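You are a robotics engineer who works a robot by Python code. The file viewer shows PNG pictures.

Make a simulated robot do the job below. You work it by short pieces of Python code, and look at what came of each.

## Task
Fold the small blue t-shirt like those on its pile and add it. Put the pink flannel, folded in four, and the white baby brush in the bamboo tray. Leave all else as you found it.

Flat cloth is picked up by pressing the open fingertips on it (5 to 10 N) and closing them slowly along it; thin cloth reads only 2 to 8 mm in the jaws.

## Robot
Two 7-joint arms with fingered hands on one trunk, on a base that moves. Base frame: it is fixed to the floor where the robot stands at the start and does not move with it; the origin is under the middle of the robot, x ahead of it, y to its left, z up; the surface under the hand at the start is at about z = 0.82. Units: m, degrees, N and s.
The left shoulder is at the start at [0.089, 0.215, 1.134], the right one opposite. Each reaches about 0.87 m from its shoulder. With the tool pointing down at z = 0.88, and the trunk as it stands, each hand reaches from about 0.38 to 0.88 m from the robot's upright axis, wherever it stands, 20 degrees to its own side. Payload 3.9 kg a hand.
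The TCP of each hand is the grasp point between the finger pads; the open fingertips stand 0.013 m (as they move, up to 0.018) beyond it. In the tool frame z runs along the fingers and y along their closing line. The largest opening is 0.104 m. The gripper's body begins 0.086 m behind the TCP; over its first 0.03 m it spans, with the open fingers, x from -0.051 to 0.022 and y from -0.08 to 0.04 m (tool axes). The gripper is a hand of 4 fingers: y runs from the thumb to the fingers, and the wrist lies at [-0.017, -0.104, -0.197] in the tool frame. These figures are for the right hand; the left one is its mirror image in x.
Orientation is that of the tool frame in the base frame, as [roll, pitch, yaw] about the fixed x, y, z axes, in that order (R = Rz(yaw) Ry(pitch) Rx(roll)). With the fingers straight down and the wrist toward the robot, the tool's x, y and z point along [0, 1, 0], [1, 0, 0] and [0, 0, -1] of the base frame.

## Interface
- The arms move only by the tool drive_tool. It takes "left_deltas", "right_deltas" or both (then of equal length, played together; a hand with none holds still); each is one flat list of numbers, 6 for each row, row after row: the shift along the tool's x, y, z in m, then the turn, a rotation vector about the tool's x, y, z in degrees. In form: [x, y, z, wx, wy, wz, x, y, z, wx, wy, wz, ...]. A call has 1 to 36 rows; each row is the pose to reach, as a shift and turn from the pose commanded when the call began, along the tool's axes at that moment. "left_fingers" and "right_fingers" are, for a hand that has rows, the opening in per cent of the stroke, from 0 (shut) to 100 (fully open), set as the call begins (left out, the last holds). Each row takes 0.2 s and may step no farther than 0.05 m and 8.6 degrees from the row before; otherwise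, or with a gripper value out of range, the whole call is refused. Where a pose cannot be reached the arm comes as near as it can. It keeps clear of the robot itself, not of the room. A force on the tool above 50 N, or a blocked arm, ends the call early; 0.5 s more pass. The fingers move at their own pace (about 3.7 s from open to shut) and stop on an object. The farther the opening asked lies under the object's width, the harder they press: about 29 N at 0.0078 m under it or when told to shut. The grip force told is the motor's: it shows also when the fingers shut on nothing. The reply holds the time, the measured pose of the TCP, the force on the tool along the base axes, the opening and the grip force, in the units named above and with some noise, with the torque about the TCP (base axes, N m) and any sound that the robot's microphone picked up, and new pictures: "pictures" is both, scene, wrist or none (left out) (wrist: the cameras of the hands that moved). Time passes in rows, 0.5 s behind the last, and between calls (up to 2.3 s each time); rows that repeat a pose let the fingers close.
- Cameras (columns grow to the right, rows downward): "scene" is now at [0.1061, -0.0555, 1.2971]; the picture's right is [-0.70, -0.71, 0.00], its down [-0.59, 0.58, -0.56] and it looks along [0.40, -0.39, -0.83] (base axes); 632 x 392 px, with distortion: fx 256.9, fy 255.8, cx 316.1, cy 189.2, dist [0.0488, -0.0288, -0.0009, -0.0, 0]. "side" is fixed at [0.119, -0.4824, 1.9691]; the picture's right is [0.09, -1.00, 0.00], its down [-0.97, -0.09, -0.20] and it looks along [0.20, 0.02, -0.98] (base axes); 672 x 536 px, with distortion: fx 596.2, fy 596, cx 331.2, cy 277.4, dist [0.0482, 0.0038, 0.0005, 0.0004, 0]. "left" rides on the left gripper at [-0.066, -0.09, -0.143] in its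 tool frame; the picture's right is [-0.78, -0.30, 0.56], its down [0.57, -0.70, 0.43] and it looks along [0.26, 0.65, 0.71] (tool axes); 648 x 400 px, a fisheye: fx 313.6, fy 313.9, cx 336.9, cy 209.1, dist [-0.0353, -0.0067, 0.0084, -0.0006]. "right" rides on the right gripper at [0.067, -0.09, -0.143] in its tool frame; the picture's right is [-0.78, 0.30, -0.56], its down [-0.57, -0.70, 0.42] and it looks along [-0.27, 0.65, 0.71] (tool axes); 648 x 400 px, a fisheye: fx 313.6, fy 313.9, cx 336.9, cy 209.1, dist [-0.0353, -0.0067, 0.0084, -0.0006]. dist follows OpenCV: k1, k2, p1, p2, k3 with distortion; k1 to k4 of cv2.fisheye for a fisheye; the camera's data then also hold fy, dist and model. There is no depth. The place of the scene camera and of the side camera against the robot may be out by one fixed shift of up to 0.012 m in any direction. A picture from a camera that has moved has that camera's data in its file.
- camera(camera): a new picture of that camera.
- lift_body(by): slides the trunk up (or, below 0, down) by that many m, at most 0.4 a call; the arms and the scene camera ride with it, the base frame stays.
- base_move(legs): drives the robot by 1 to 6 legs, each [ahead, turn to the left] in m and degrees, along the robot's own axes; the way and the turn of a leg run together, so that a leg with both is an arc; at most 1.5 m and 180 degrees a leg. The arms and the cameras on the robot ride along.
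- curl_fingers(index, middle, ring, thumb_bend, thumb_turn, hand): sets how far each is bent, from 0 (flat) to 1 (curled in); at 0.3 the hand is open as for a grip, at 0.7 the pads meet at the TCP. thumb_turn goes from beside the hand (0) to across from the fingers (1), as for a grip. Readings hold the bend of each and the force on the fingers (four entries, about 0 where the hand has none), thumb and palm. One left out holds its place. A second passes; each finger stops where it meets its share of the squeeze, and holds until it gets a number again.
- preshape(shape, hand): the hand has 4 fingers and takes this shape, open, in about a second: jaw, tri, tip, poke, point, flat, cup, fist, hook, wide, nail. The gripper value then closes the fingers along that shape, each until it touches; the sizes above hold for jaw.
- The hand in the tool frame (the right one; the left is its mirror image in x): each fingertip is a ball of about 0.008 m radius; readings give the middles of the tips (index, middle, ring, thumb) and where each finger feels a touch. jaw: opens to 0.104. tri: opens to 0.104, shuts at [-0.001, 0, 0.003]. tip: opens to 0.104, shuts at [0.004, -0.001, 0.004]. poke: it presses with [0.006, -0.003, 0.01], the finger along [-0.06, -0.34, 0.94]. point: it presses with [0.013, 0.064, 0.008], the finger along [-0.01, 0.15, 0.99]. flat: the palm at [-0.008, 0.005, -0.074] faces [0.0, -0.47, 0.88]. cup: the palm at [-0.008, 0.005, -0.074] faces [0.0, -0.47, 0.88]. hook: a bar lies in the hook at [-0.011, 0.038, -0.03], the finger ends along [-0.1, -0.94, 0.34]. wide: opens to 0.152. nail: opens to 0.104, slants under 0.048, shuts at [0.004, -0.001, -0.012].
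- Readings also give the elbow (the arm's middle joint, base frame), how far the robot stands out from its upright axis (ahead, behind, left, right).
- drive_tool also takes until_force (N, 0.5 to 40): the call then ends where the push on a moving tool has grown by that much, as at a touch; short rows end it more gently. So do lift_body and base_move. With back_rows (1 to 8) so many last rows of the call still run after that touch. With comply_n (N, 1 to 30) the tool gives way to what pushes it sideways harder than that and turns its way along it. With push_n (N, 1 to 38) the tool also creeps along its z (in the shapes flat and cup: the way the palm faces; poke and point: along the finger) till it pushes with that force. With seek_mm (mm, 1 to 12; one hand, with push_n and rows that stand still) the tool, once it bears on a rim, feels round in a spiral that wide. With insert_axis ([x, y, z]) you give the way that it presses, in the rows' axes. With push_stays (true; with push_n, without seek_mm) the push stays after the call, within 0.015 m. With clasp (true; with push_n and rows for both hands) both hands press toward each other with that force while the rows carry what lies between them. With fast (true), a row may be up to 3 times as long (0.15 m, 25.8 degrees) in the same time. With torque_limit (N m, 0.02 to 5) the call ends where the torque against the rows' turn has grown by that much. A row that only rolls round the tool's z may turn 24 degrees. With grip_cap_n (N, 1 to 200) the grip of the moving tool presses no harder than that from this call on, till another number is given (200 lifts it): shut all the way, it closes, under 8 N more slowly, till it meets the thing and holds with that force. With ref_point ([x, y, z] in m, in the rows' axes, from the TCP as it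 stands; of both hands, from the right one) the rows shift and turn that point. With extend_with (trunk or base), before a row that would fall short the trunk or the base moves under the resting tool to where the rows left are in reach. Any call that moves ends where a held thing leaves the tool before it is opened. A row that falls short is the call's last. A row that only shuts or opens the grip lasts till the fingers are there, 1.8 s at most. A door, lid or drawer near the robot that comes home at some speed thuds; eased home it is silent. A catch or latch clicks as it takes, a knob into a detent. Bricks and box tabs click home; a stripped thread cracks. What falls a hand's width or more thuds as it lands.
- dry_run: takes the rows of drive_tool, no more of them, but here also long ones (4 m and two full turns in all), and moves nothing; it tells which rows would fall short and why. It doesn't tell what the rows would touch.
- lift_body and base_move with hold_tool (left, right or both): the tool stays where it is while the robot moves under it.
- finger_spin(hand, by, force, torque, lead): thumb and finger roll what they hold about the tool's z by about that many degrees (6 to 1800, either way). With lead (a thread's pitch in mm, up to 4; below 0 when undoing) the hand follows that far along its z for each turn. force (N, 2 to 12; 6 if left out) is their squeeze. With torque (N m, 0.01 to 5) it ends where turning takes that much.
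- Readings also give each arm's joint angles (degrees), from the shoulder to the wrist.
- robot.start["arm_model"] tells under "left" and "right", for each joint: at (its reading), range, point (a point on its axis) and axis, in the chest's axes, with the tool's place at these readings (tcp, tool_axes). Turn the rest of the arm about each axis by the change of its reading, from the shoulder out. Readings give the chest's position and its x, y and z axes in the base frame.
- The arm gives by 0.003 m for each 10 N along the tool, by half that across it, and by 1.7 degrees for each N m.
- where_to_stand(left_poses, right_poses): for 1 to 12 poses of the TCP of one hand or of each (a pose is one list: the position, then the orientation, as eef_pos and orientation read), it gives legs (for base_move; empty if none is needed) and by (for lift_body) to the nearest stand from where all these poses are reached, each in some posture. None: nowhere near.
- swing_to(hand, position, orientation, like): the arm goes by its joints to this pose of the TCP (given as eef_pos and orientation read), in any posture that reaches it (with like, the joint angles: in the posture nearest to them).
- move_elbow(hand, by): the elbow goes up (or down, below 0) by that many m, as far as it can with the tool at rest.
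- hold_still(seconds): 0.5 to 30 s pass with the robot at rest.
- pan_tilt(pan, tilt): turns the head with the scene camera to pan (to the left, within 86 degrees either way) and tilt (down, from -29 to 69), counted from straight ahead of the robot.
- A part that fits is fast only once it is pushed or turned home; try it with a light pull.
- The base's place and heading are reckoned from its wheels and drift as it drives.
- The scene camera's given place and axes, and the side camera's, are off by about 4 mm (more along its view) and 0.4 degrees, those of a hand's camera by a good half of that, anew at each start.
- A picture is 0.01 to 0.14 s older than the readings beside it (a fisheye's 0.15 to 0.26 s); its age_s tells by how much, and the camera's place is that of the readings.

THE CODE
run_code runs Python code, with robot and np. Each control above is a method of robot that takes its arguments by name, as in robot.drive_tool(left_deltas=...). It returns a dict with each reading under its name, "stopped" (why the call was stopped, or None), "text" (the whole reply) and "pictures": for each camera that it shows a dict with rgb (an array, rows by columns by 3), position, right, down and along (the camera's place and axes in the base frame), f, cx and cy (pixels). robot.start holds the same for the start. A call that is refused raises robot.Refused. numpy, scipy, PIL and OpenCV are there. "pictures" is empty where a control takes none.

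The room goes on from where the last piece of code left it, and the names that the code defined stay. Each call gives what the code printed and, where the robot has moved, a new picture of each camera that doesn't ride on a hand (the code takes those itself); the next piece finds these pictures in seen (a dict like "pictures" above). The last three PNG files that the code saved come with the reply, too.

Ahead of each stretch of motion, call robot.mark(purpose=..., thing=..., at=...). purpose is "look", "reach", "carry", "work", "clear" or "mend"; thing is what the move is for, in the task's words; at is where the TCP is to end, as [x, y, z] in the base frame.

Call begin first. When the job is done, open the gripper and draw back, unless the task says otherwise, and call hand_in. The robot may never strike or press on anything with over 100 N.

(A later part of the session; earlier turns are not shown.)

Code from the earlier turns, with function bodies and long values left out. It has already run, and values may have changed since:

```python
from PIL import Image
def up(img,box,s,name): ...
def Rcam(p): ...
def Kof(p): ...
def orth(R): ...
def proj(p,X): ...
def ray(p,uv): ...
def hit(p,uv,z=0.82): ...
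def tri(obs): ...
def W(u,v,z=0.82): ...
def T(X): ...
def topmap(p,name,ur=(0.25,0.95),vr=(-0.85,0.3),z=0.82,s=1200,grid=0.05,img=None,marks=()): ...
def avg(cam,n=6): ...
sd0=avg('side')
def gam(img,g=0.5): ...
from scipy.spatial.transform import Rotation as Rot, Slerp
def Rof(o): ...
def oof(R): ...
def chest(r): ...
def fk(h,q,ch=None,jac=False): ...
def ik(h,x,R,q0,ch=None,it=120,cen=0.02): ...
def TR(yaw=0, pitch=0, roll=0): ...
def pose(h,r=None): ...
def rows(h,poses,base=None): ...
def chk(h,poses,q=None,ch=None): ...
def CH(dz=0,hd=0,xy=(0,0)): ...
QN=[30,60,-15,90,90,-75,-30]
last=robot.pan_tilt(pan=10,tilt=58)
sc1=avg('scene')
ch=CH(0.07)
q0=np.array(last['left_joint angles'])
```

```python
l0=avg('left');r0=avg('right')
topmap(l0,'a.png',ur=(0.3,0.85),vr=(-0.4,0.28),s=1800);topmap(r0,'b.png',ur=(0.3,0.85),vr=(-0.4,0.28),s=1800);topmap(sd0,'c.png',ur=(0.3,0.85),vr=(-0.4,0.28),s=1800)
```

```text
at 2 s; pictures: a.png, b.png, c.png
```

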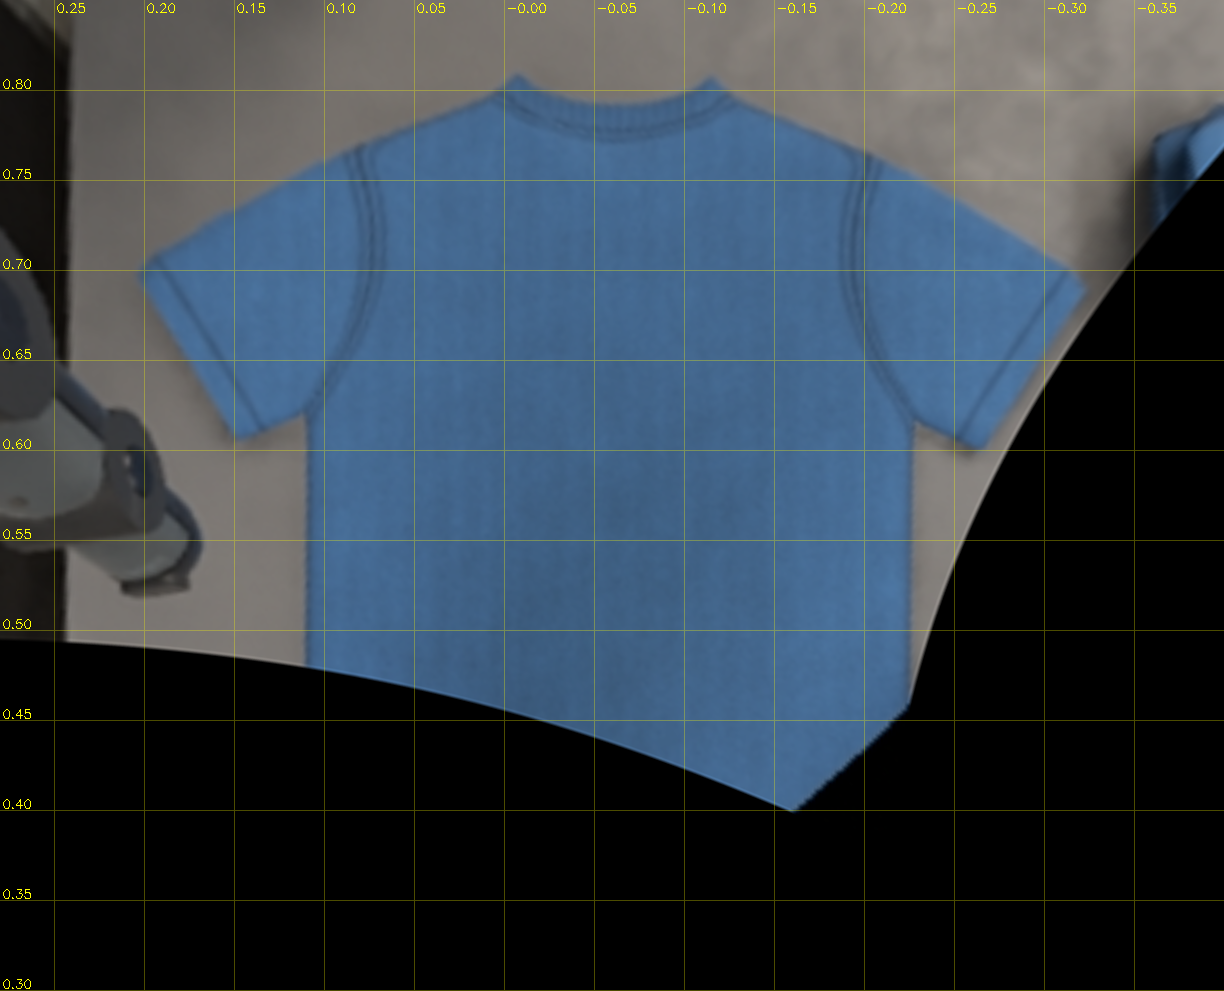

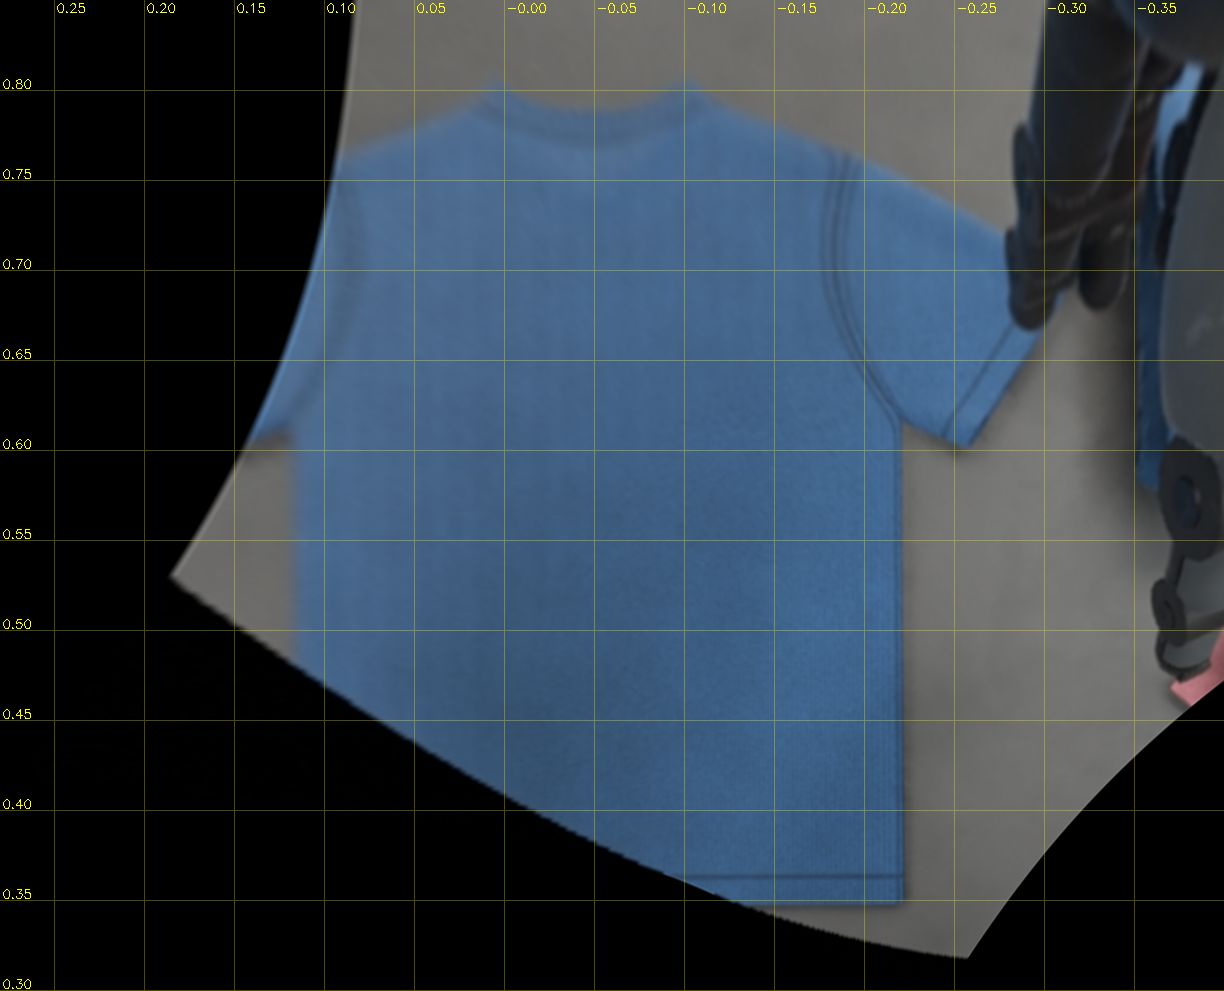

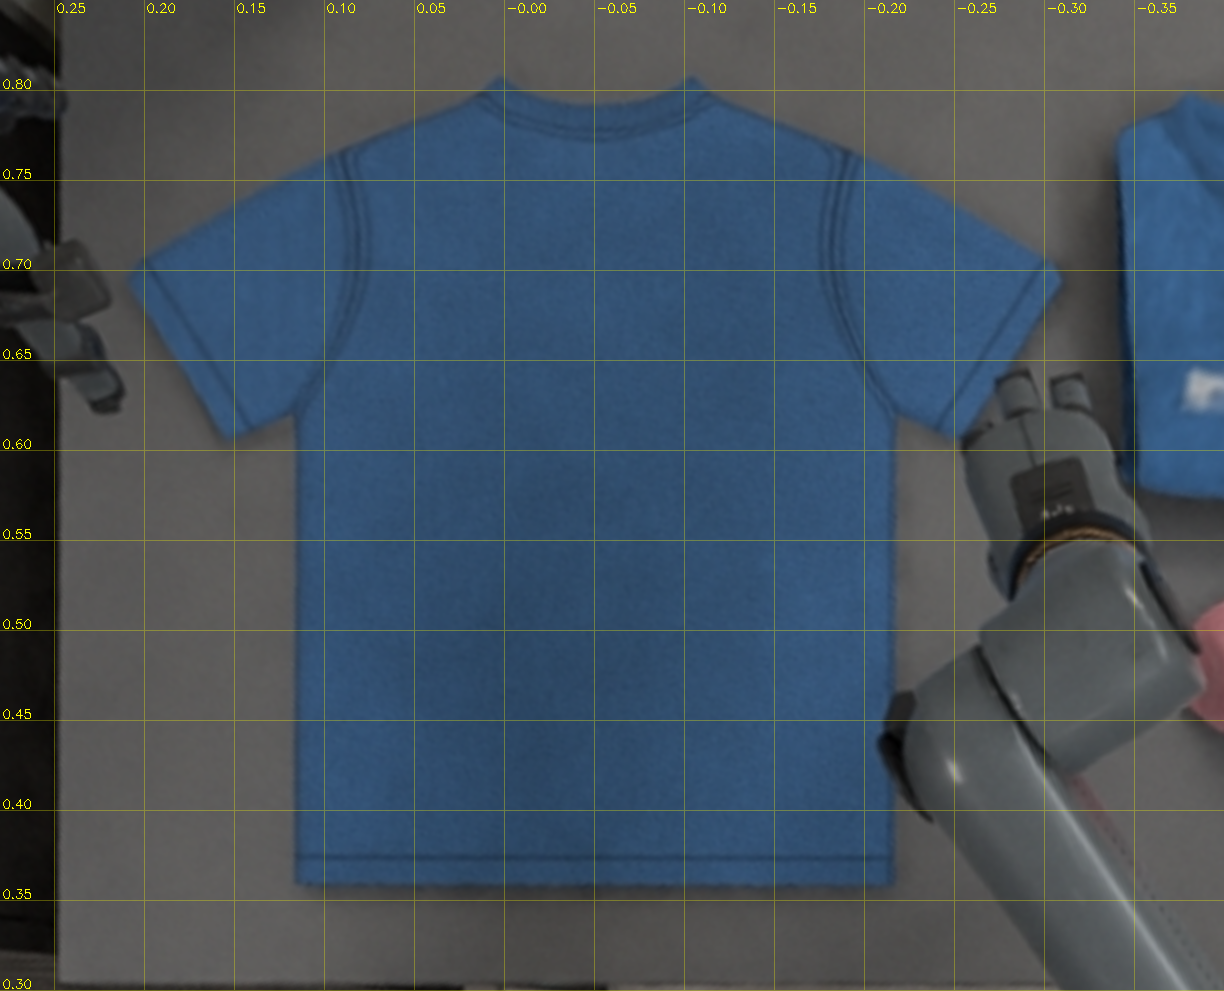

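```python
cmd={}
def brief(r,hs=('left','right')):
    print('t',r['time'],'stopped:',r['stopped'],'chest z',r['chest position'][2])
    for h in hs:
        x,R=pose(h,r)
        print(' ',h,'T',T(x).round(4),'ori',r[h+'_orientation'],'F',r[h+'_wrist_force'],'w',r[h+'_grip_width'],'gf',r[h+'_grasp_force'],'ff',r[h+'_finger forces'],'q',np.round(r[h+'_joint angles']),'elb',T(r[h+'_elbow']).round(2))
    for l in r['text'].split('\n'):
        k=l.split(':')[0]
        if k not in robot.start and l.strip(): print('   |',l)
def tips(h,r=None):
    r=r or last;x,R=pose(h,r);return T(np.array(r[h+'_fingertips'])@R.T+x)
tgt=W(0.39,0.08,0.93)
robot.mark(purpose='reach',thing='small blue t-shirt, left hem corner',at=list(W(0.39,0.08,0.835)))
last=robot.lift_body(by=0.07)
try:
    last=robot.swing_to(hand='left',position=list(tgt),orientation=list(oof(TR(-90))),like=[42,42,-42,125,82,-80,-28])
except robot.Refused as e: print('refused',e)
brief(last)
```

```text
t 7.6 stopped: None chest z 1.1775
  left T [0.3897 0.0805 0.9299] ori [-179.9, -0.1, -16.6] F [0.5, -0.4, 0.2] w 0.1037 gf 0.2 ff [0.0, 0.0, 0.0, 0.0, 0.0, 0.1] q [ 43.  39. -45. 125.  82. -79. -28.] elb [0.17 0.43 1.03]
  right T [ 0.5153 -0.3165  1.0007] ori [-179.7, -0.1, 90.2] F [0.1, 0.0, -0.1] w 0.1037 gf 0.0 ff [0.1, 0.0, 0.1, 0.0, 0.0, 0.0] q [-36.  63.  42. 136.  70. -72.  18.] elb [ 0.1  -0.47  1.09]
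at 8 s; pictures: scene, side
```

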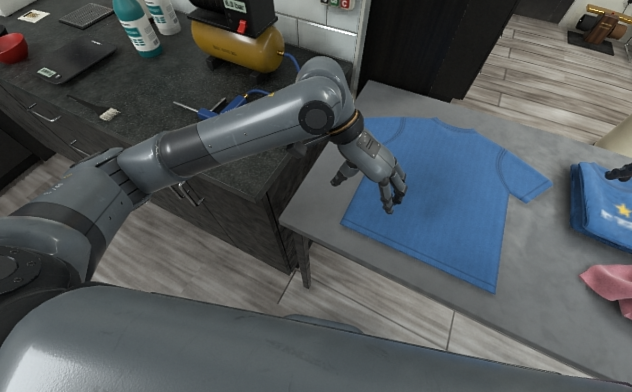

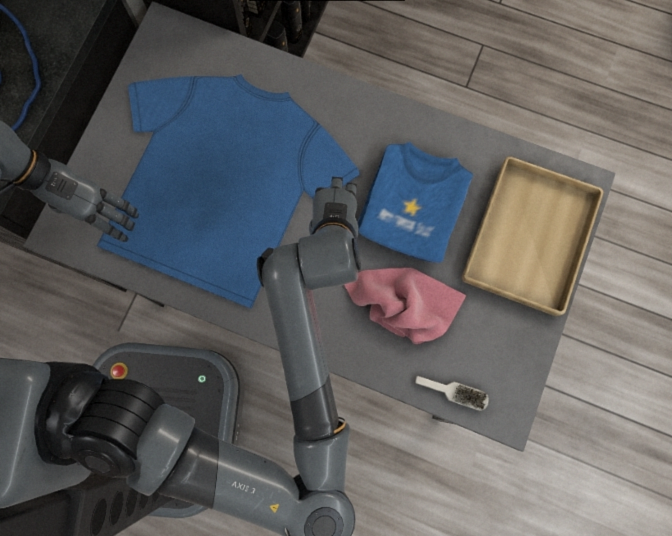

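```python
from scipy.interpolate import CubicSpline, PchipInterpolator
def dense(start,wps,N=400):
    P=np.array([start[0]]+[w[0] for w in wps]);Rs=Rot.from_matrix([start[1]]+[w[1] for w in wps])
    d=[max(np.linalg.norm(P[i+1]-P[i]),(Rs[i].inv()*Rs[i+1]).magnitude()*0.33,1e-4) for i in range(len(P)-1)]
    t=np.r_[0,np.cumsum(d)];t/=t[-1];s=np.linspace(0,1,N)
    X=PchipInterpolator(t,P)(s) if len(P)>2 else P[0]+np.outer(s,P[1]-P[0])
    RR=Slerp(t,Rs)(np.clip(s,0,1))
    c=np.maximum(np.linalg.norm(np.diff(X,axis=0),axis=1),(RR[:-1].inv()*RR[1:]).magnitude()*0.33)+1e-9
    return X,RR,np.r_[0,np.cumsum(c)]
def ease(n,e=0.25):
    s=np.linspace(0,1,2001);v=np.minimum(1,np.minimum(s,1-s)/e*0.75+0.25) if e>0 else np.ones_like(s)
    c=np.cumsum(v);c=(c-c[0])/(c[-1]-c[0]);return np.interp(np.arange(1,n+1)/n,s,c)
def plan(wp,step=0.04,n=None,e=0.25):
    D={h:dense(cmd.get(h) or pose(h),w) for h,w in wp.items()}
    L=max(d[2][-1] for d in D.values())
    if n is None:
        n=1
        while np.diff(np.r_[0,ease(n,e)]).max()*L>step: n+=1
    out={}
    for h,(X,RR,c) in D.items():
        s=np.interp(ease(n,e)*c[-1],c,np.linspace(0,1,len(c)));g=np.linspace(0,1,len(c))
        out[h]=[(np.array([np.interp(a,g,X[:,k]) for k in range(3)]),Slerp(g,RR)(min(a,1)).as_matrix()) for a in s]
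    return out
def dry(ps):
    t=robot.dry_run(**{h+'_deltas':rows(h,p,cmd.get(h)) for h,p in ps.items()})['text']
    print('dry:',' | '.join(l for l in t.split('\n') if 'fingertips' not in l));return 'fall short' not in t
def run(ps,f={},show=True,**kw):
    global last
    a={h+'_deltas':rows(h,p,cmd.get(h)) for h,p in ps.items()}
    a.update({h+'_fingers':v for h,v in f.items()})
    last=robot.drive_tool(**a,**kw)
    for h,p in ps.items():
        ok=last['stopped'] is None and 'push_n' not in kw and np.linalg.norm(pose(h)[0]-p[-1][0])<0.006
        cmd[h]=p[-1] if ok else None
    if show: brief(last,tuple(ps))
    return last
def cam(c,n=3): return avg(c,n)
ps=plan({'left':[(W(0.378,0.085,0.875),TR(-90))],'right':[(W(0.62,-0.08,0.97),TR(55)),(W(0.68,0.14,0.91),TR(88)),(W(0.685,0.162,0.875),TR(90))]},step=0.045)
print(len(ps['left']))
if dry(ps):
    robot.mark(purpose='reach',thing='small blue t-shirt, left sleeve and hem corner',at=list(W(0.685,0.162,0.835)))
    run(ps,{'left':30,'right':30})
    for h in('left','right'): print(last[h+'_fingertips'],tips(h))
    l1=cam('left');r1=cam('right')
    topmap(l1,'a.png',ur=(0.3,0.5),vr=(-0.05,0.2),z=0.823,s=3500,grid=0.02,marks=tips('left'));topmap(r1,'b.png',ur=(0.58,0.8),vr=(0.02,0.27),z=0.823,s=3500,grid=0.02,marks=tips('right'))
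    Image.fromarray(np.vstack([l1['rgb'],r1['rgb']])).resize((972,1200)).save('c.png')
```

```text
15
dry: every row is in reach
t 11.1 stopped: None chest z 1.1783
  left T [0.378  0.0848 0.8751] ori [180.0, -0.1, -16.5] F [0.4, 0.1, 0.2] w 0.0304 gf 0.0 ff [0.1, 0.0, 0.0, 0.0, 0.0, 0.0] q [ 37.  40. -50. 125.  76. -75. -32.] elb [0.15 0.43 1.01]
  right T [0.6853 0.1628 0.8751] ori [-179.8, -0.1, 163.2] F [0.2, -0.2, 0.1] w 0.0317 gf 0.0 ff [0.0, 0.0, 0.0, 0.1, 0.0, 0.0] q [ 64.  24. -44.  54.  82. -67. -45.] elb [ 0.42 -0.15  1.09]
   | left joints allow a turn about the tool's z of: [170.0, -130.0]
   | right joints allow a turn about the tool's z of: [140.0, -10.0]
[[-0.0091, 0.0239, 0.0036], [0.0105, 0.024, 0.0044], [0.0308, 0.0231, 0.0002], [0.0001, -0.0234, 0.0033]] [[0.369  0.0609 0.8715]
 [0.3886 0.0608 0.8707]
 [0.4089 0.0618 0.875 ]
 [0.378  0.1082 0.8718]]
[[0.009, 0.0231, 0.0042], [-0.0109, 0.0228, 0.0038], [-0.0312, 0.024, 0.0009], [0.0003, -0.023, 0.003]] [[0.6764 0.1859 0.8708]
 [0.6963 0.1856 0.8712]
 [0.7166 0.1867 0.8741]
 [0.685  0.1398 0.8722]]
at 11 s; pictures: scene, side, a.png, b.png, c.png
```

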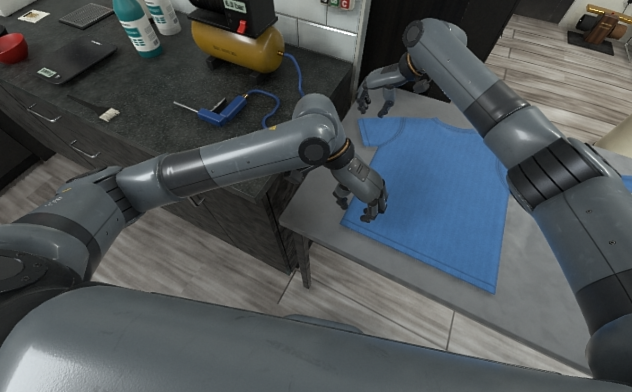

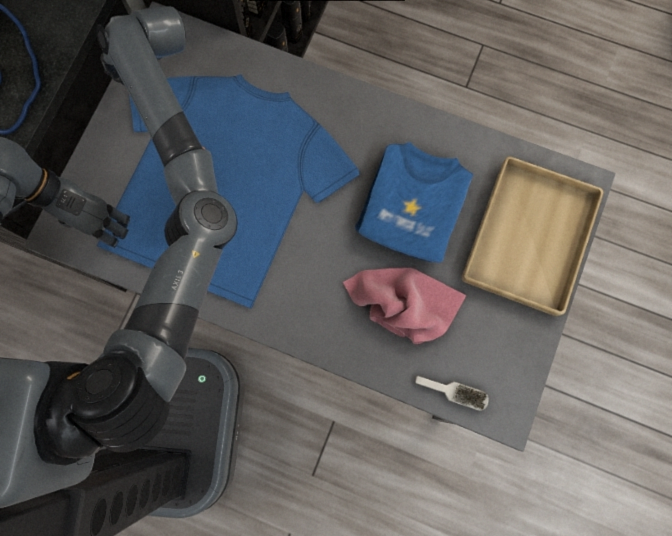

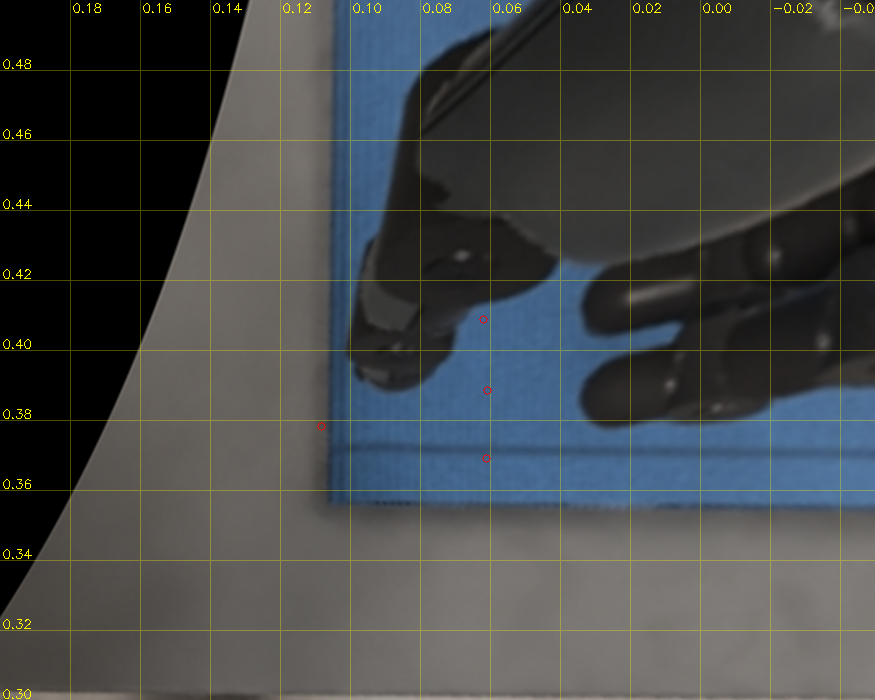

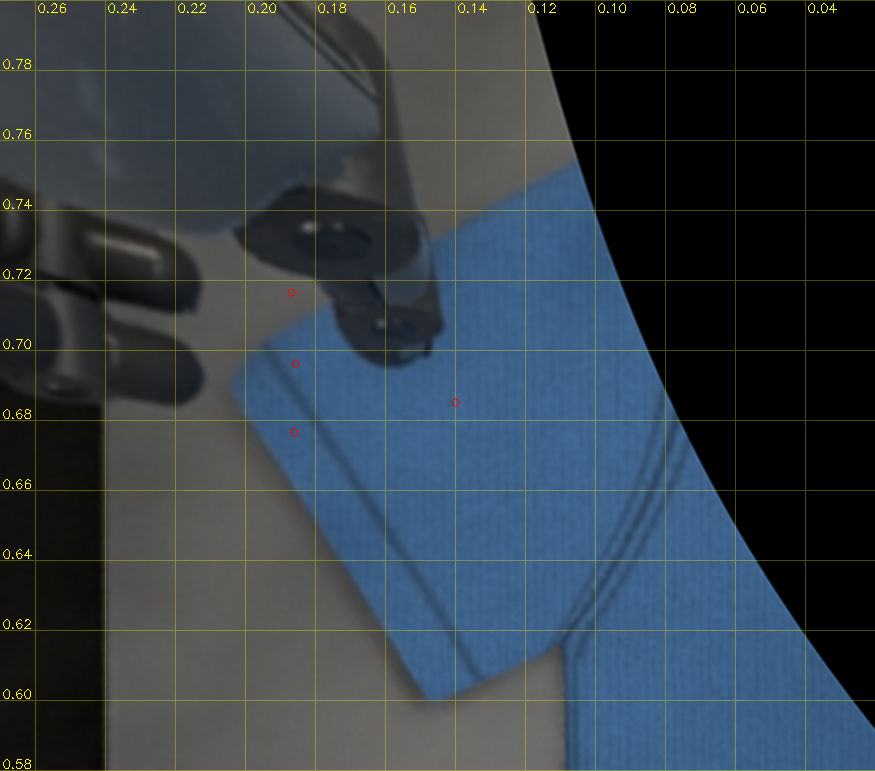

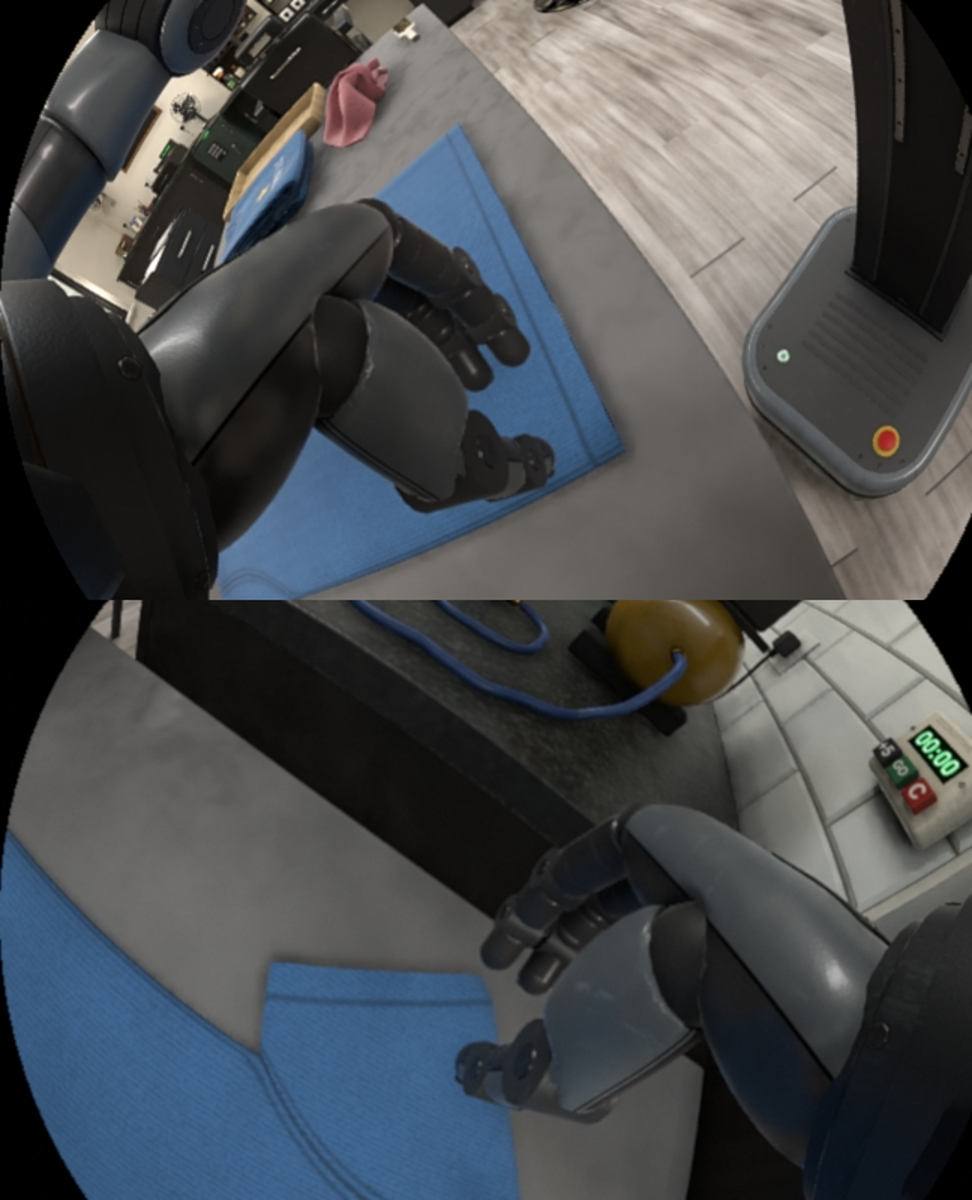

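```python
def hold(hs,n=3,f={},show=True,**kw):
    return run({h:[cmd.get(h) or pose(h)]*n for h in hs},f,show,**kw) if False else _hold(hs,n,f,show,**kw)
def _hold(hs,n,f,show,**kw):
    global last
    a={h+'_deltas':[0.0]*(6*n) for h in hs};a.update({h+'_fingers':v for h,v in f.items()})
    last=robot.drive_tool(**a,**kw)
    if 'push_n' in kw or last['stopped']:
        for h in hs: cmd[h]=None
    if show: brief(last,hs)
    return last
def two(n='c.png',k=3,s=1.5):
    l=cam('left',k);r=cam('right',k)
    Image.fromarray(gam(np.vstack([l['rgb'],r['rgb']]),0.8)).resize((int(648*s),int(800*s)),Image.BICUBIC).save(n);return l,r
ps=plan({'left':[(W(0.377,0.079,0.85),TR(-90)),(W(0.377,0.079,0.828),TR(-90))],'right':[(W(0.682,0.162,0.85),TR(90)),(W(0.682,0.162,0.828),TR(90))]},step=0.008,e=0)
run(ps,until_force=2.5)
hold(('left','right'),6,push_n=7)
two()
```

```text
t 13.6 stopped: stopped in row 6 (left hand): the force on the tool changed by as much as was asked; the commanded pose now lies on the row's line, as far along as the tool got chest z 1.1782
  left T [0.3774 0.0781 0.8362] ori [180.0, -0.1, -16.5] F [0.3, -0.4, 1.3] w 0.0306 gf 0.0 ff [0.0, 0.1, 0.1, 0.0, 0.1, 0.0] q [ 35.  39. -54. 122.  72. -71. -34.] elb [0.14 0.42 1.  ]
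  right T [0.6819 0.1624 0.8348] ori [-179.9, 0.0, 163.1] F [0.0, -0.1, 0.6] w 0.032 gf 0.0 ff [0.1, 0.0, 0.1, 0.1, 0.0, 0.0] q [ 61.  21. -44.  50.  82. -64. -48.] elb [ 0.41 -0.14  1.07]
   | left joints allow a turn about the tool's z of: [170.0, -140.0]
   | right joints allow a turn about the tool's z of: [140.0, -10.0]
   | stopped in row 6 (left hand): the force on the tool changed by as much as was asked; the commanded pose now lies on the row's line, as far along as the tool got
t 15.3 stopped: None chest z 1.1783
  left T [0.3775 0.0773 0.8355] ori [179.6, 0.1, -16.8] F [2.1, 0.4, 8.0] w 0.0299 gf 0.1 ff [0.0, 0.0, 0.0, 0.0, 0.1, 0.0] q [ 35.  38. -54. 121.  73. -71. -35.] elb [0.14 0.42 1.  ]
  right T [0.6817 0.1623 0.8338] ori [179.9, 0.1, 163.2] F [-0.2, -0.8, 6.5] w 0.032 gf 0.0 ff [0.0, 0.0, 0.1, 0.0, 0.0, 0.0] q [ 61.  21. -44.  50.  82. -64. -49.] elb [ 0.41 -0.14  1.07]
   | left_mean force: [1.15, -0.19, 6.2]
   | right_mean force: [-0.34, -0.3, 5.72]
   | left joints allow a turn about the tool's z of: [170.0, -140.0]
   | right joints allow a turn about the tool's z of: [140.0, -10.0]
at 15 s; pictures: scene, side, c.png
```

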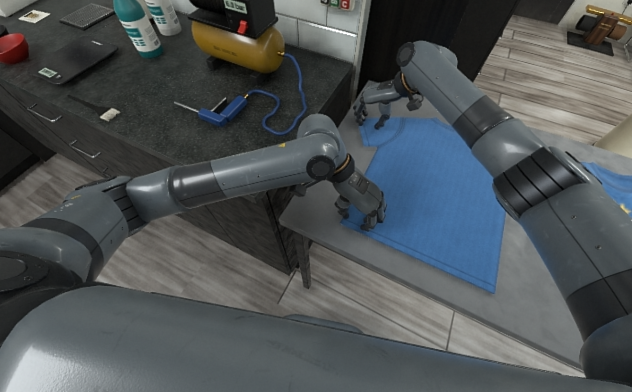

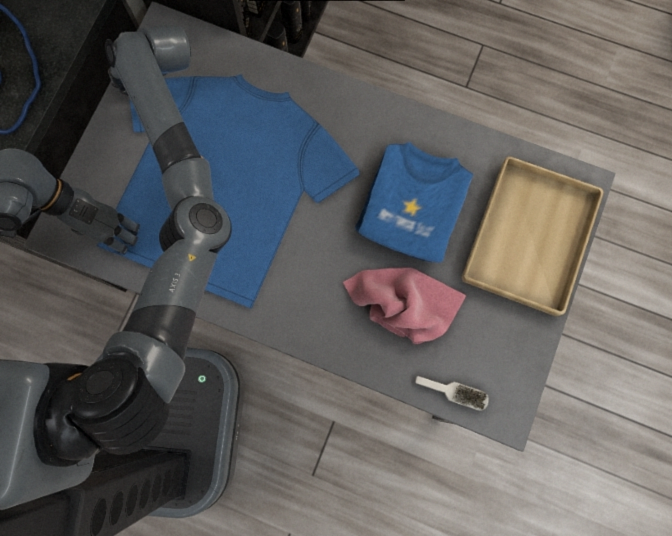

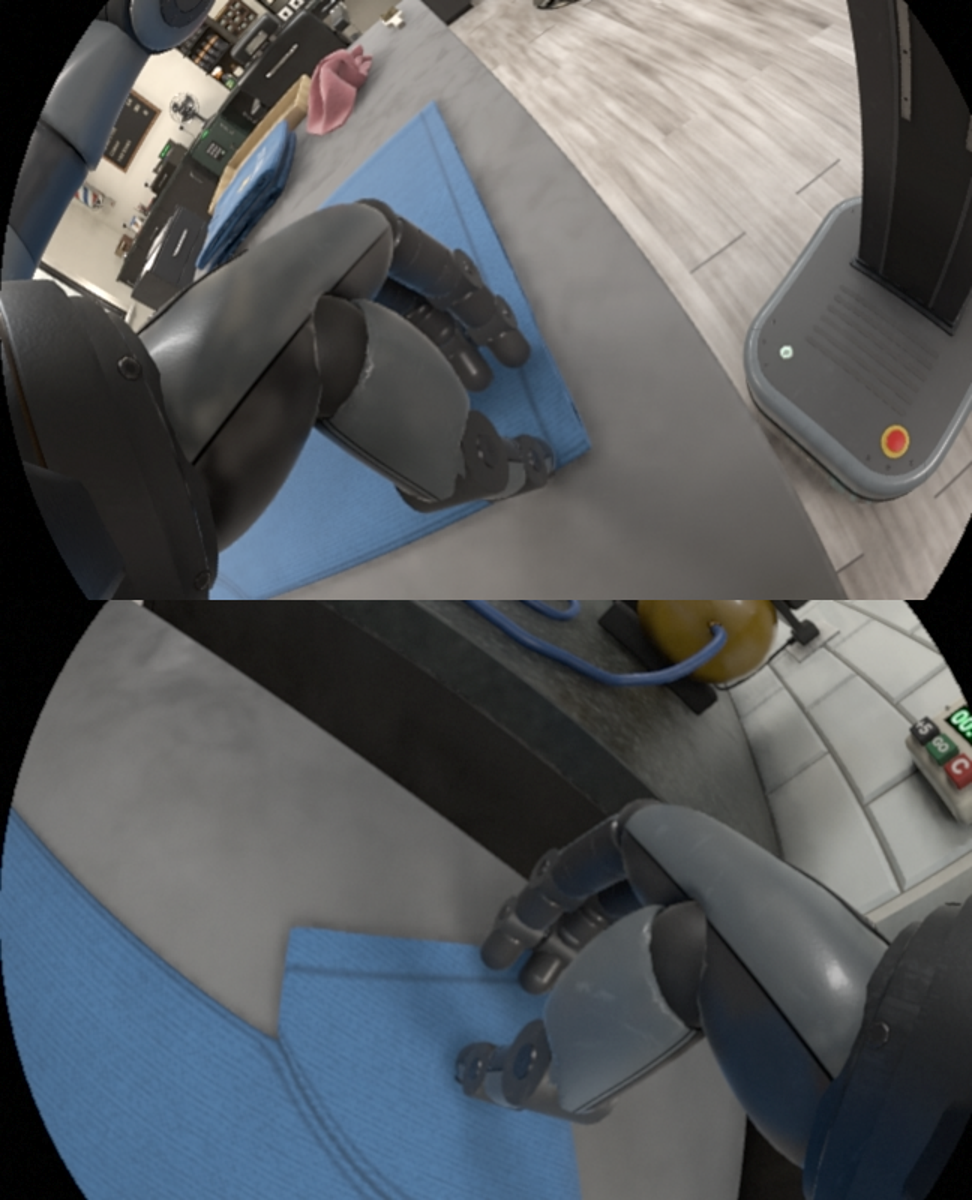

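```python
robot.mark(purpose='work',thing='small blue t-shirt, pinch its left side',at=list(pose('right')[0]))
hold(('left','right'),8,{'left':0,'right':0},push_n=7)
for h in('left','right'): print(last[h+'_fingertips'])
l,r=two()
up(l['rgb'],(250,180,450,380),4,'a.png');up(r['rgb'],(250,180,450,380),4,'b.png')
```

```text
t 18.6 stopped: None chest z 1.1782
  left T [0.3763 0.0775 0.8361] ori [179.9, 0.1, -17.0] F [-0.2, 1.1, 6.8] w 0.0 gf 29.1 ff [0.0, 0.0, 0.0, 0.1, 0.0, 0.0] q [ 35.  38. -54. 121.  73. -72. -35.] elb [0.14 0.42 1.  ]
  right T [0.6815 0.1622 0.8341] ori [-179.9, 0.2, 163.1] F [-0.2, -1.5, 5.8] w 0.0 gf 28.3 ff [0.0, 0.1, 0.1, 0.0, 0.1, 0.0] q [ 61.  21. -44.  50.  81. -64. -48.] elb [ 0.41 -0.14  1.07]
   | left_mean force: [-0.28, 0.67, 6.96]
   | right_mean force: [-1.18, -1.37, 6.71]
   | left joints allow a turn about the tool's z of: [170.0, -140.0]
   | right joints allow a turn about the tool's z of: [140.0, -10.0]
[[-0.006, 0.0045, 0.0044], [0.0108, 0.0047, 0.0051], [0.0291, 0.0009, 0.0], [0.0007, -0.0089, 0.0038]]
[[0.0071, 0.0018, 0.0036], [-0.0114, 0.004, 0.0045], [-0.0297, 0.0005, 0.0], [-0.0019, -0.0067, 0.0037]]
at 19 s; pictures: scene, side, c.png, a.png, b.png
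```

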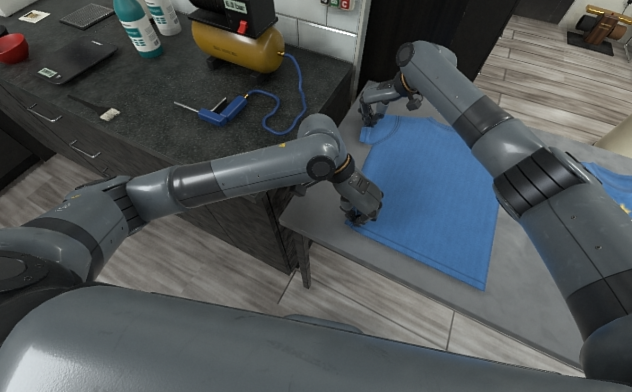

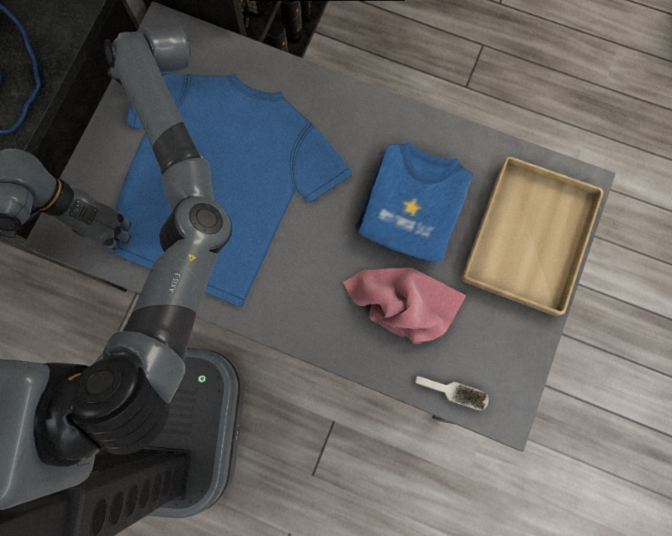

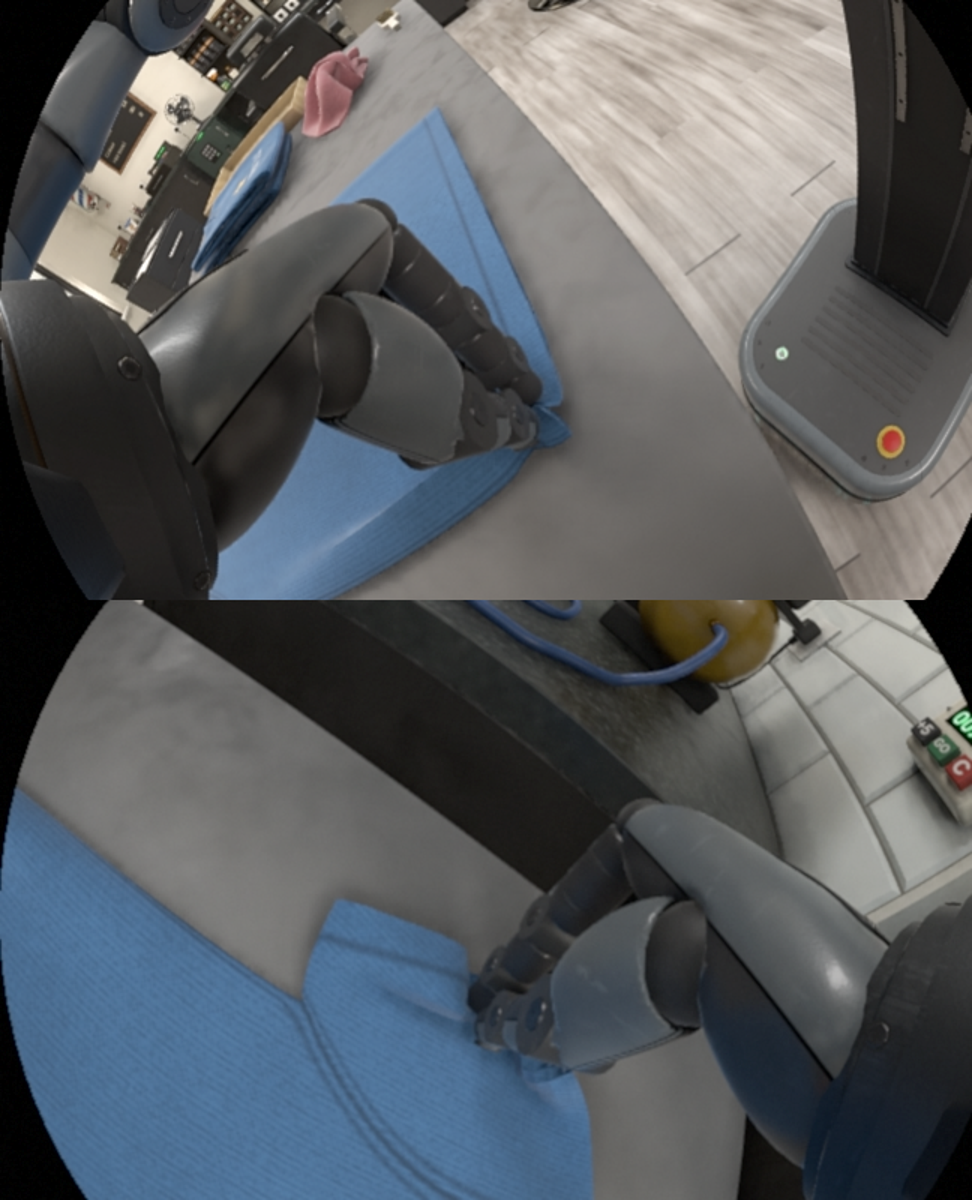

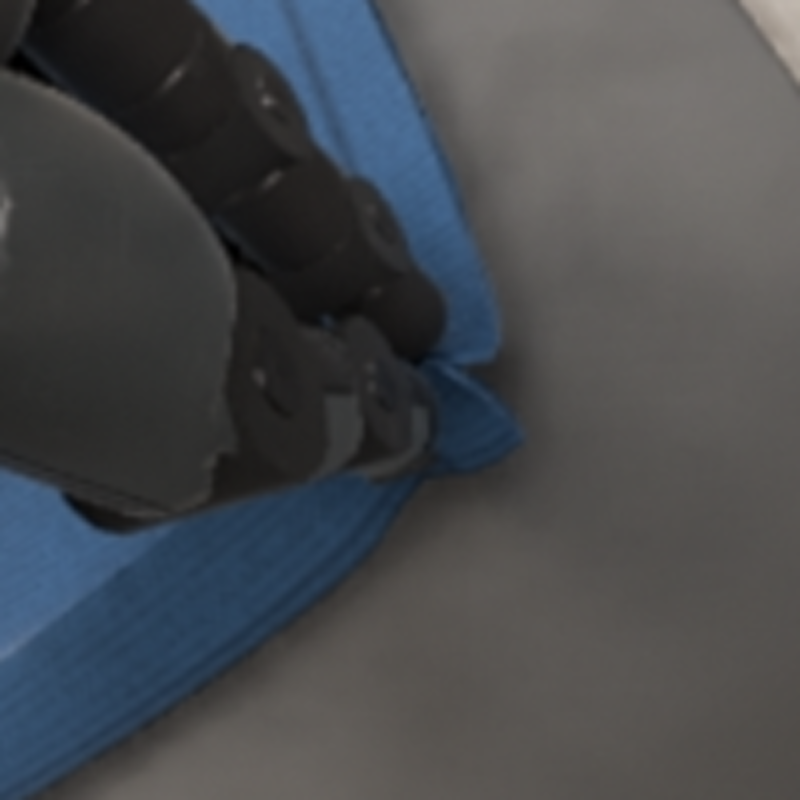

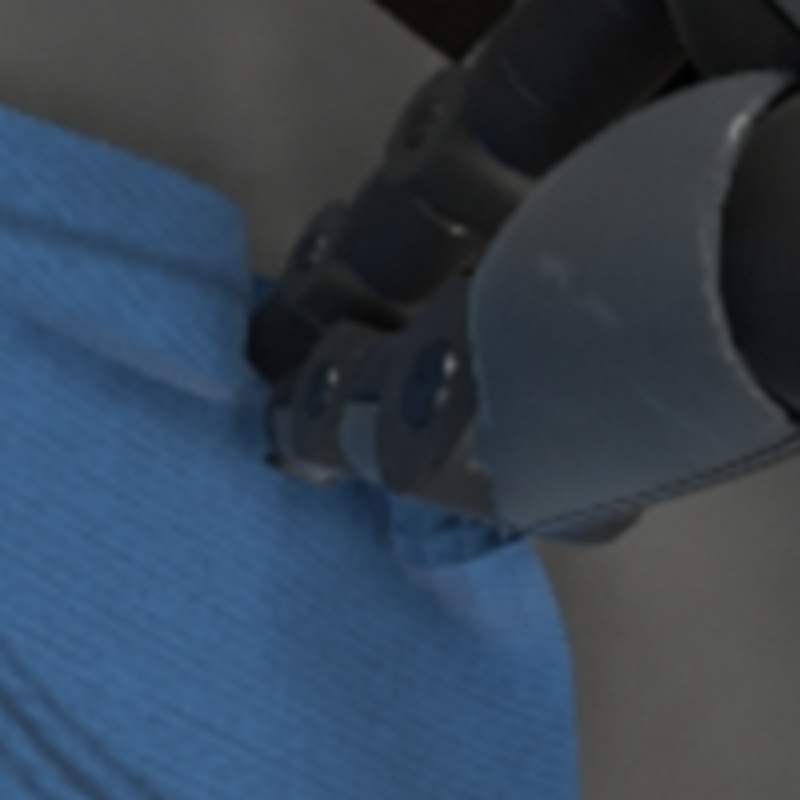

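```python
def smap(name='a.png',ur=(0.3,0.85),vr=(-0.4,0.28),s=1800,z=0.822,c='side',marks=(),grid=0.05):
    p=avg(c,4);topmap(p,name,ur=ur,vr=vr,s=s,z=z,marks=marks,grid=grid);return p
smap('a.png');smap('b.png',c='scene')
```

```text
at 19 s; pictures: a.png, b.png
```

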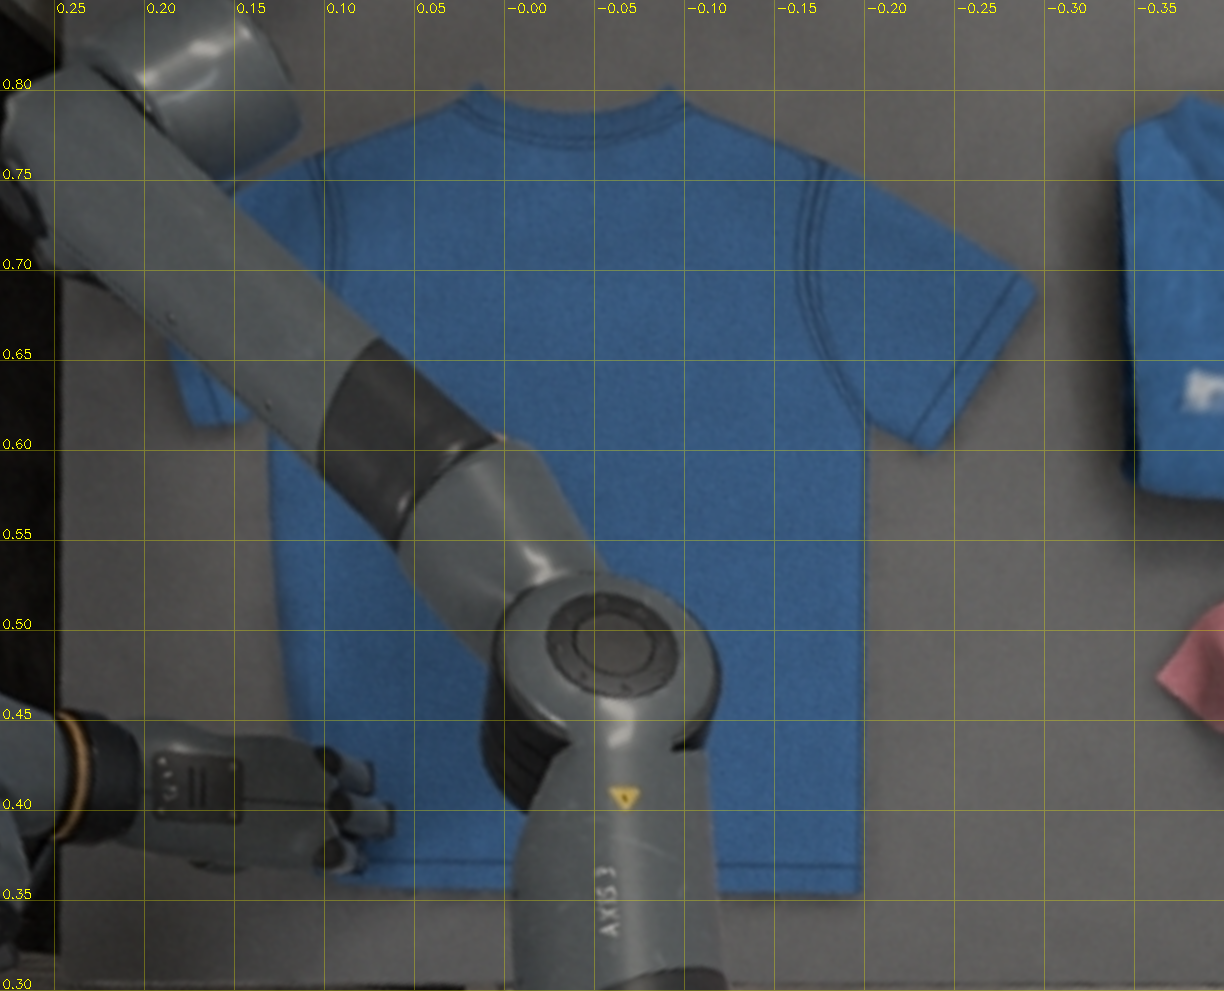

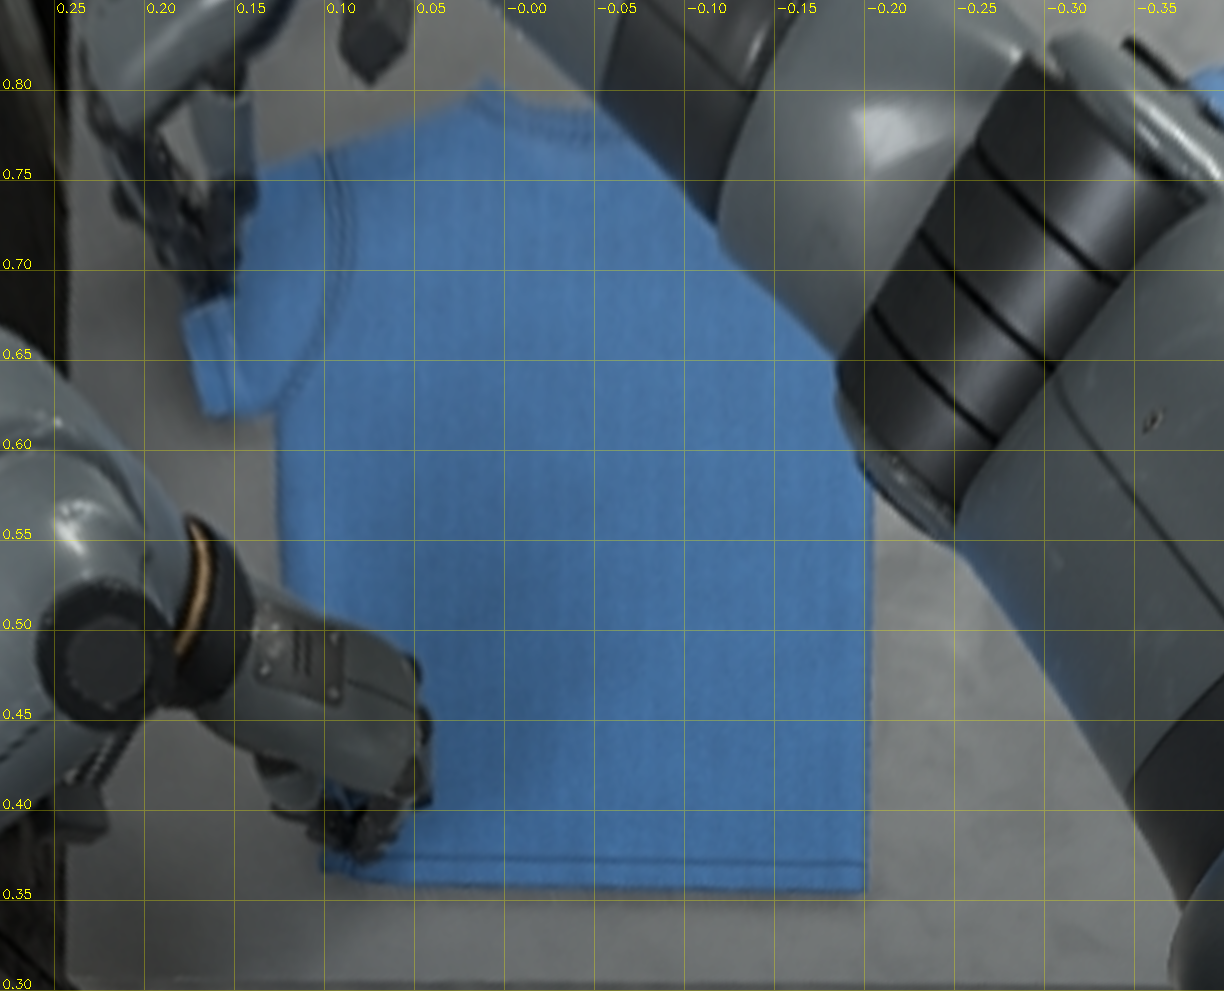

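```python
def arc(u,v0,v1,z0,z1,hp,yaw,p0,p1,angs,u1=None):
    out=[]
    for a in angs:
        s=(1-np.cos(np.radians(a)))/2; k=a/180
        s=0.75*s+0.25*k
        out.append((W(u+((u1 if u1 is not None else u)-u)*s,v0+(v1-v0)*s,z0+(z1-z0)*k+hp*np.sin(np.radians(a))),TR(yaw,p0+(p1-p0)*k)))
    return out
cmd={}
AL=lambda A:arc(0.3765,0.0775,0.009,0.836,0.843,0.028,-90,0,-20,A)
AR=lambda A:arc(0.6815,0.162,-0.066,0.834,0.843,0.085,90,0,25,A)
A=np.arange(10,101,10)
ps={'left':AL(A),'right':AR(A)}
dry({'left':AL(np.arange(10,181,10)),'right':AR(np.arange(10,181,10))})
robot.mark(purpose='work',thing='small blue t-shirt, fold the left side in',at=list(AR([180])[0][0]))
run(ps)
two()
```

```text
dry: every row is in reach
t 21.3 stopped: None chest z 1.1782
  left T [0.3775 0.0386 0.8641] ori [-168.8, -0.2, -16.4] F [0.2, 0.1, -0.1] w 0.0 gf 28.9 ff [0.0, 0.0, 0.1, 0.0, 0.0, 0.1] q [ 45.  30. -60. 121.  65. -81. -20.] elb [0.2  0.39 1.01]
  right T [0.6825 0.0293 0.9184] ori [166.1, -0.1, 163.3] F [-0.9, 0.6, -0.3] w 0.0 gf 29.3 ff [0.0, 0.1, 0.0, 0.0, 0.0, 0.0] q [ 45.  44. -27.  77.  96. -70. -52.] elb [ 0.39 -0.28  1.06]
   | left joints allow a turn about the tool's z of: [180.0, -120.0]
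   | right joints allow a turn about the tool's z of: [220.0, -50.0]
at 22 s; pictures: scene, side, c.png
```

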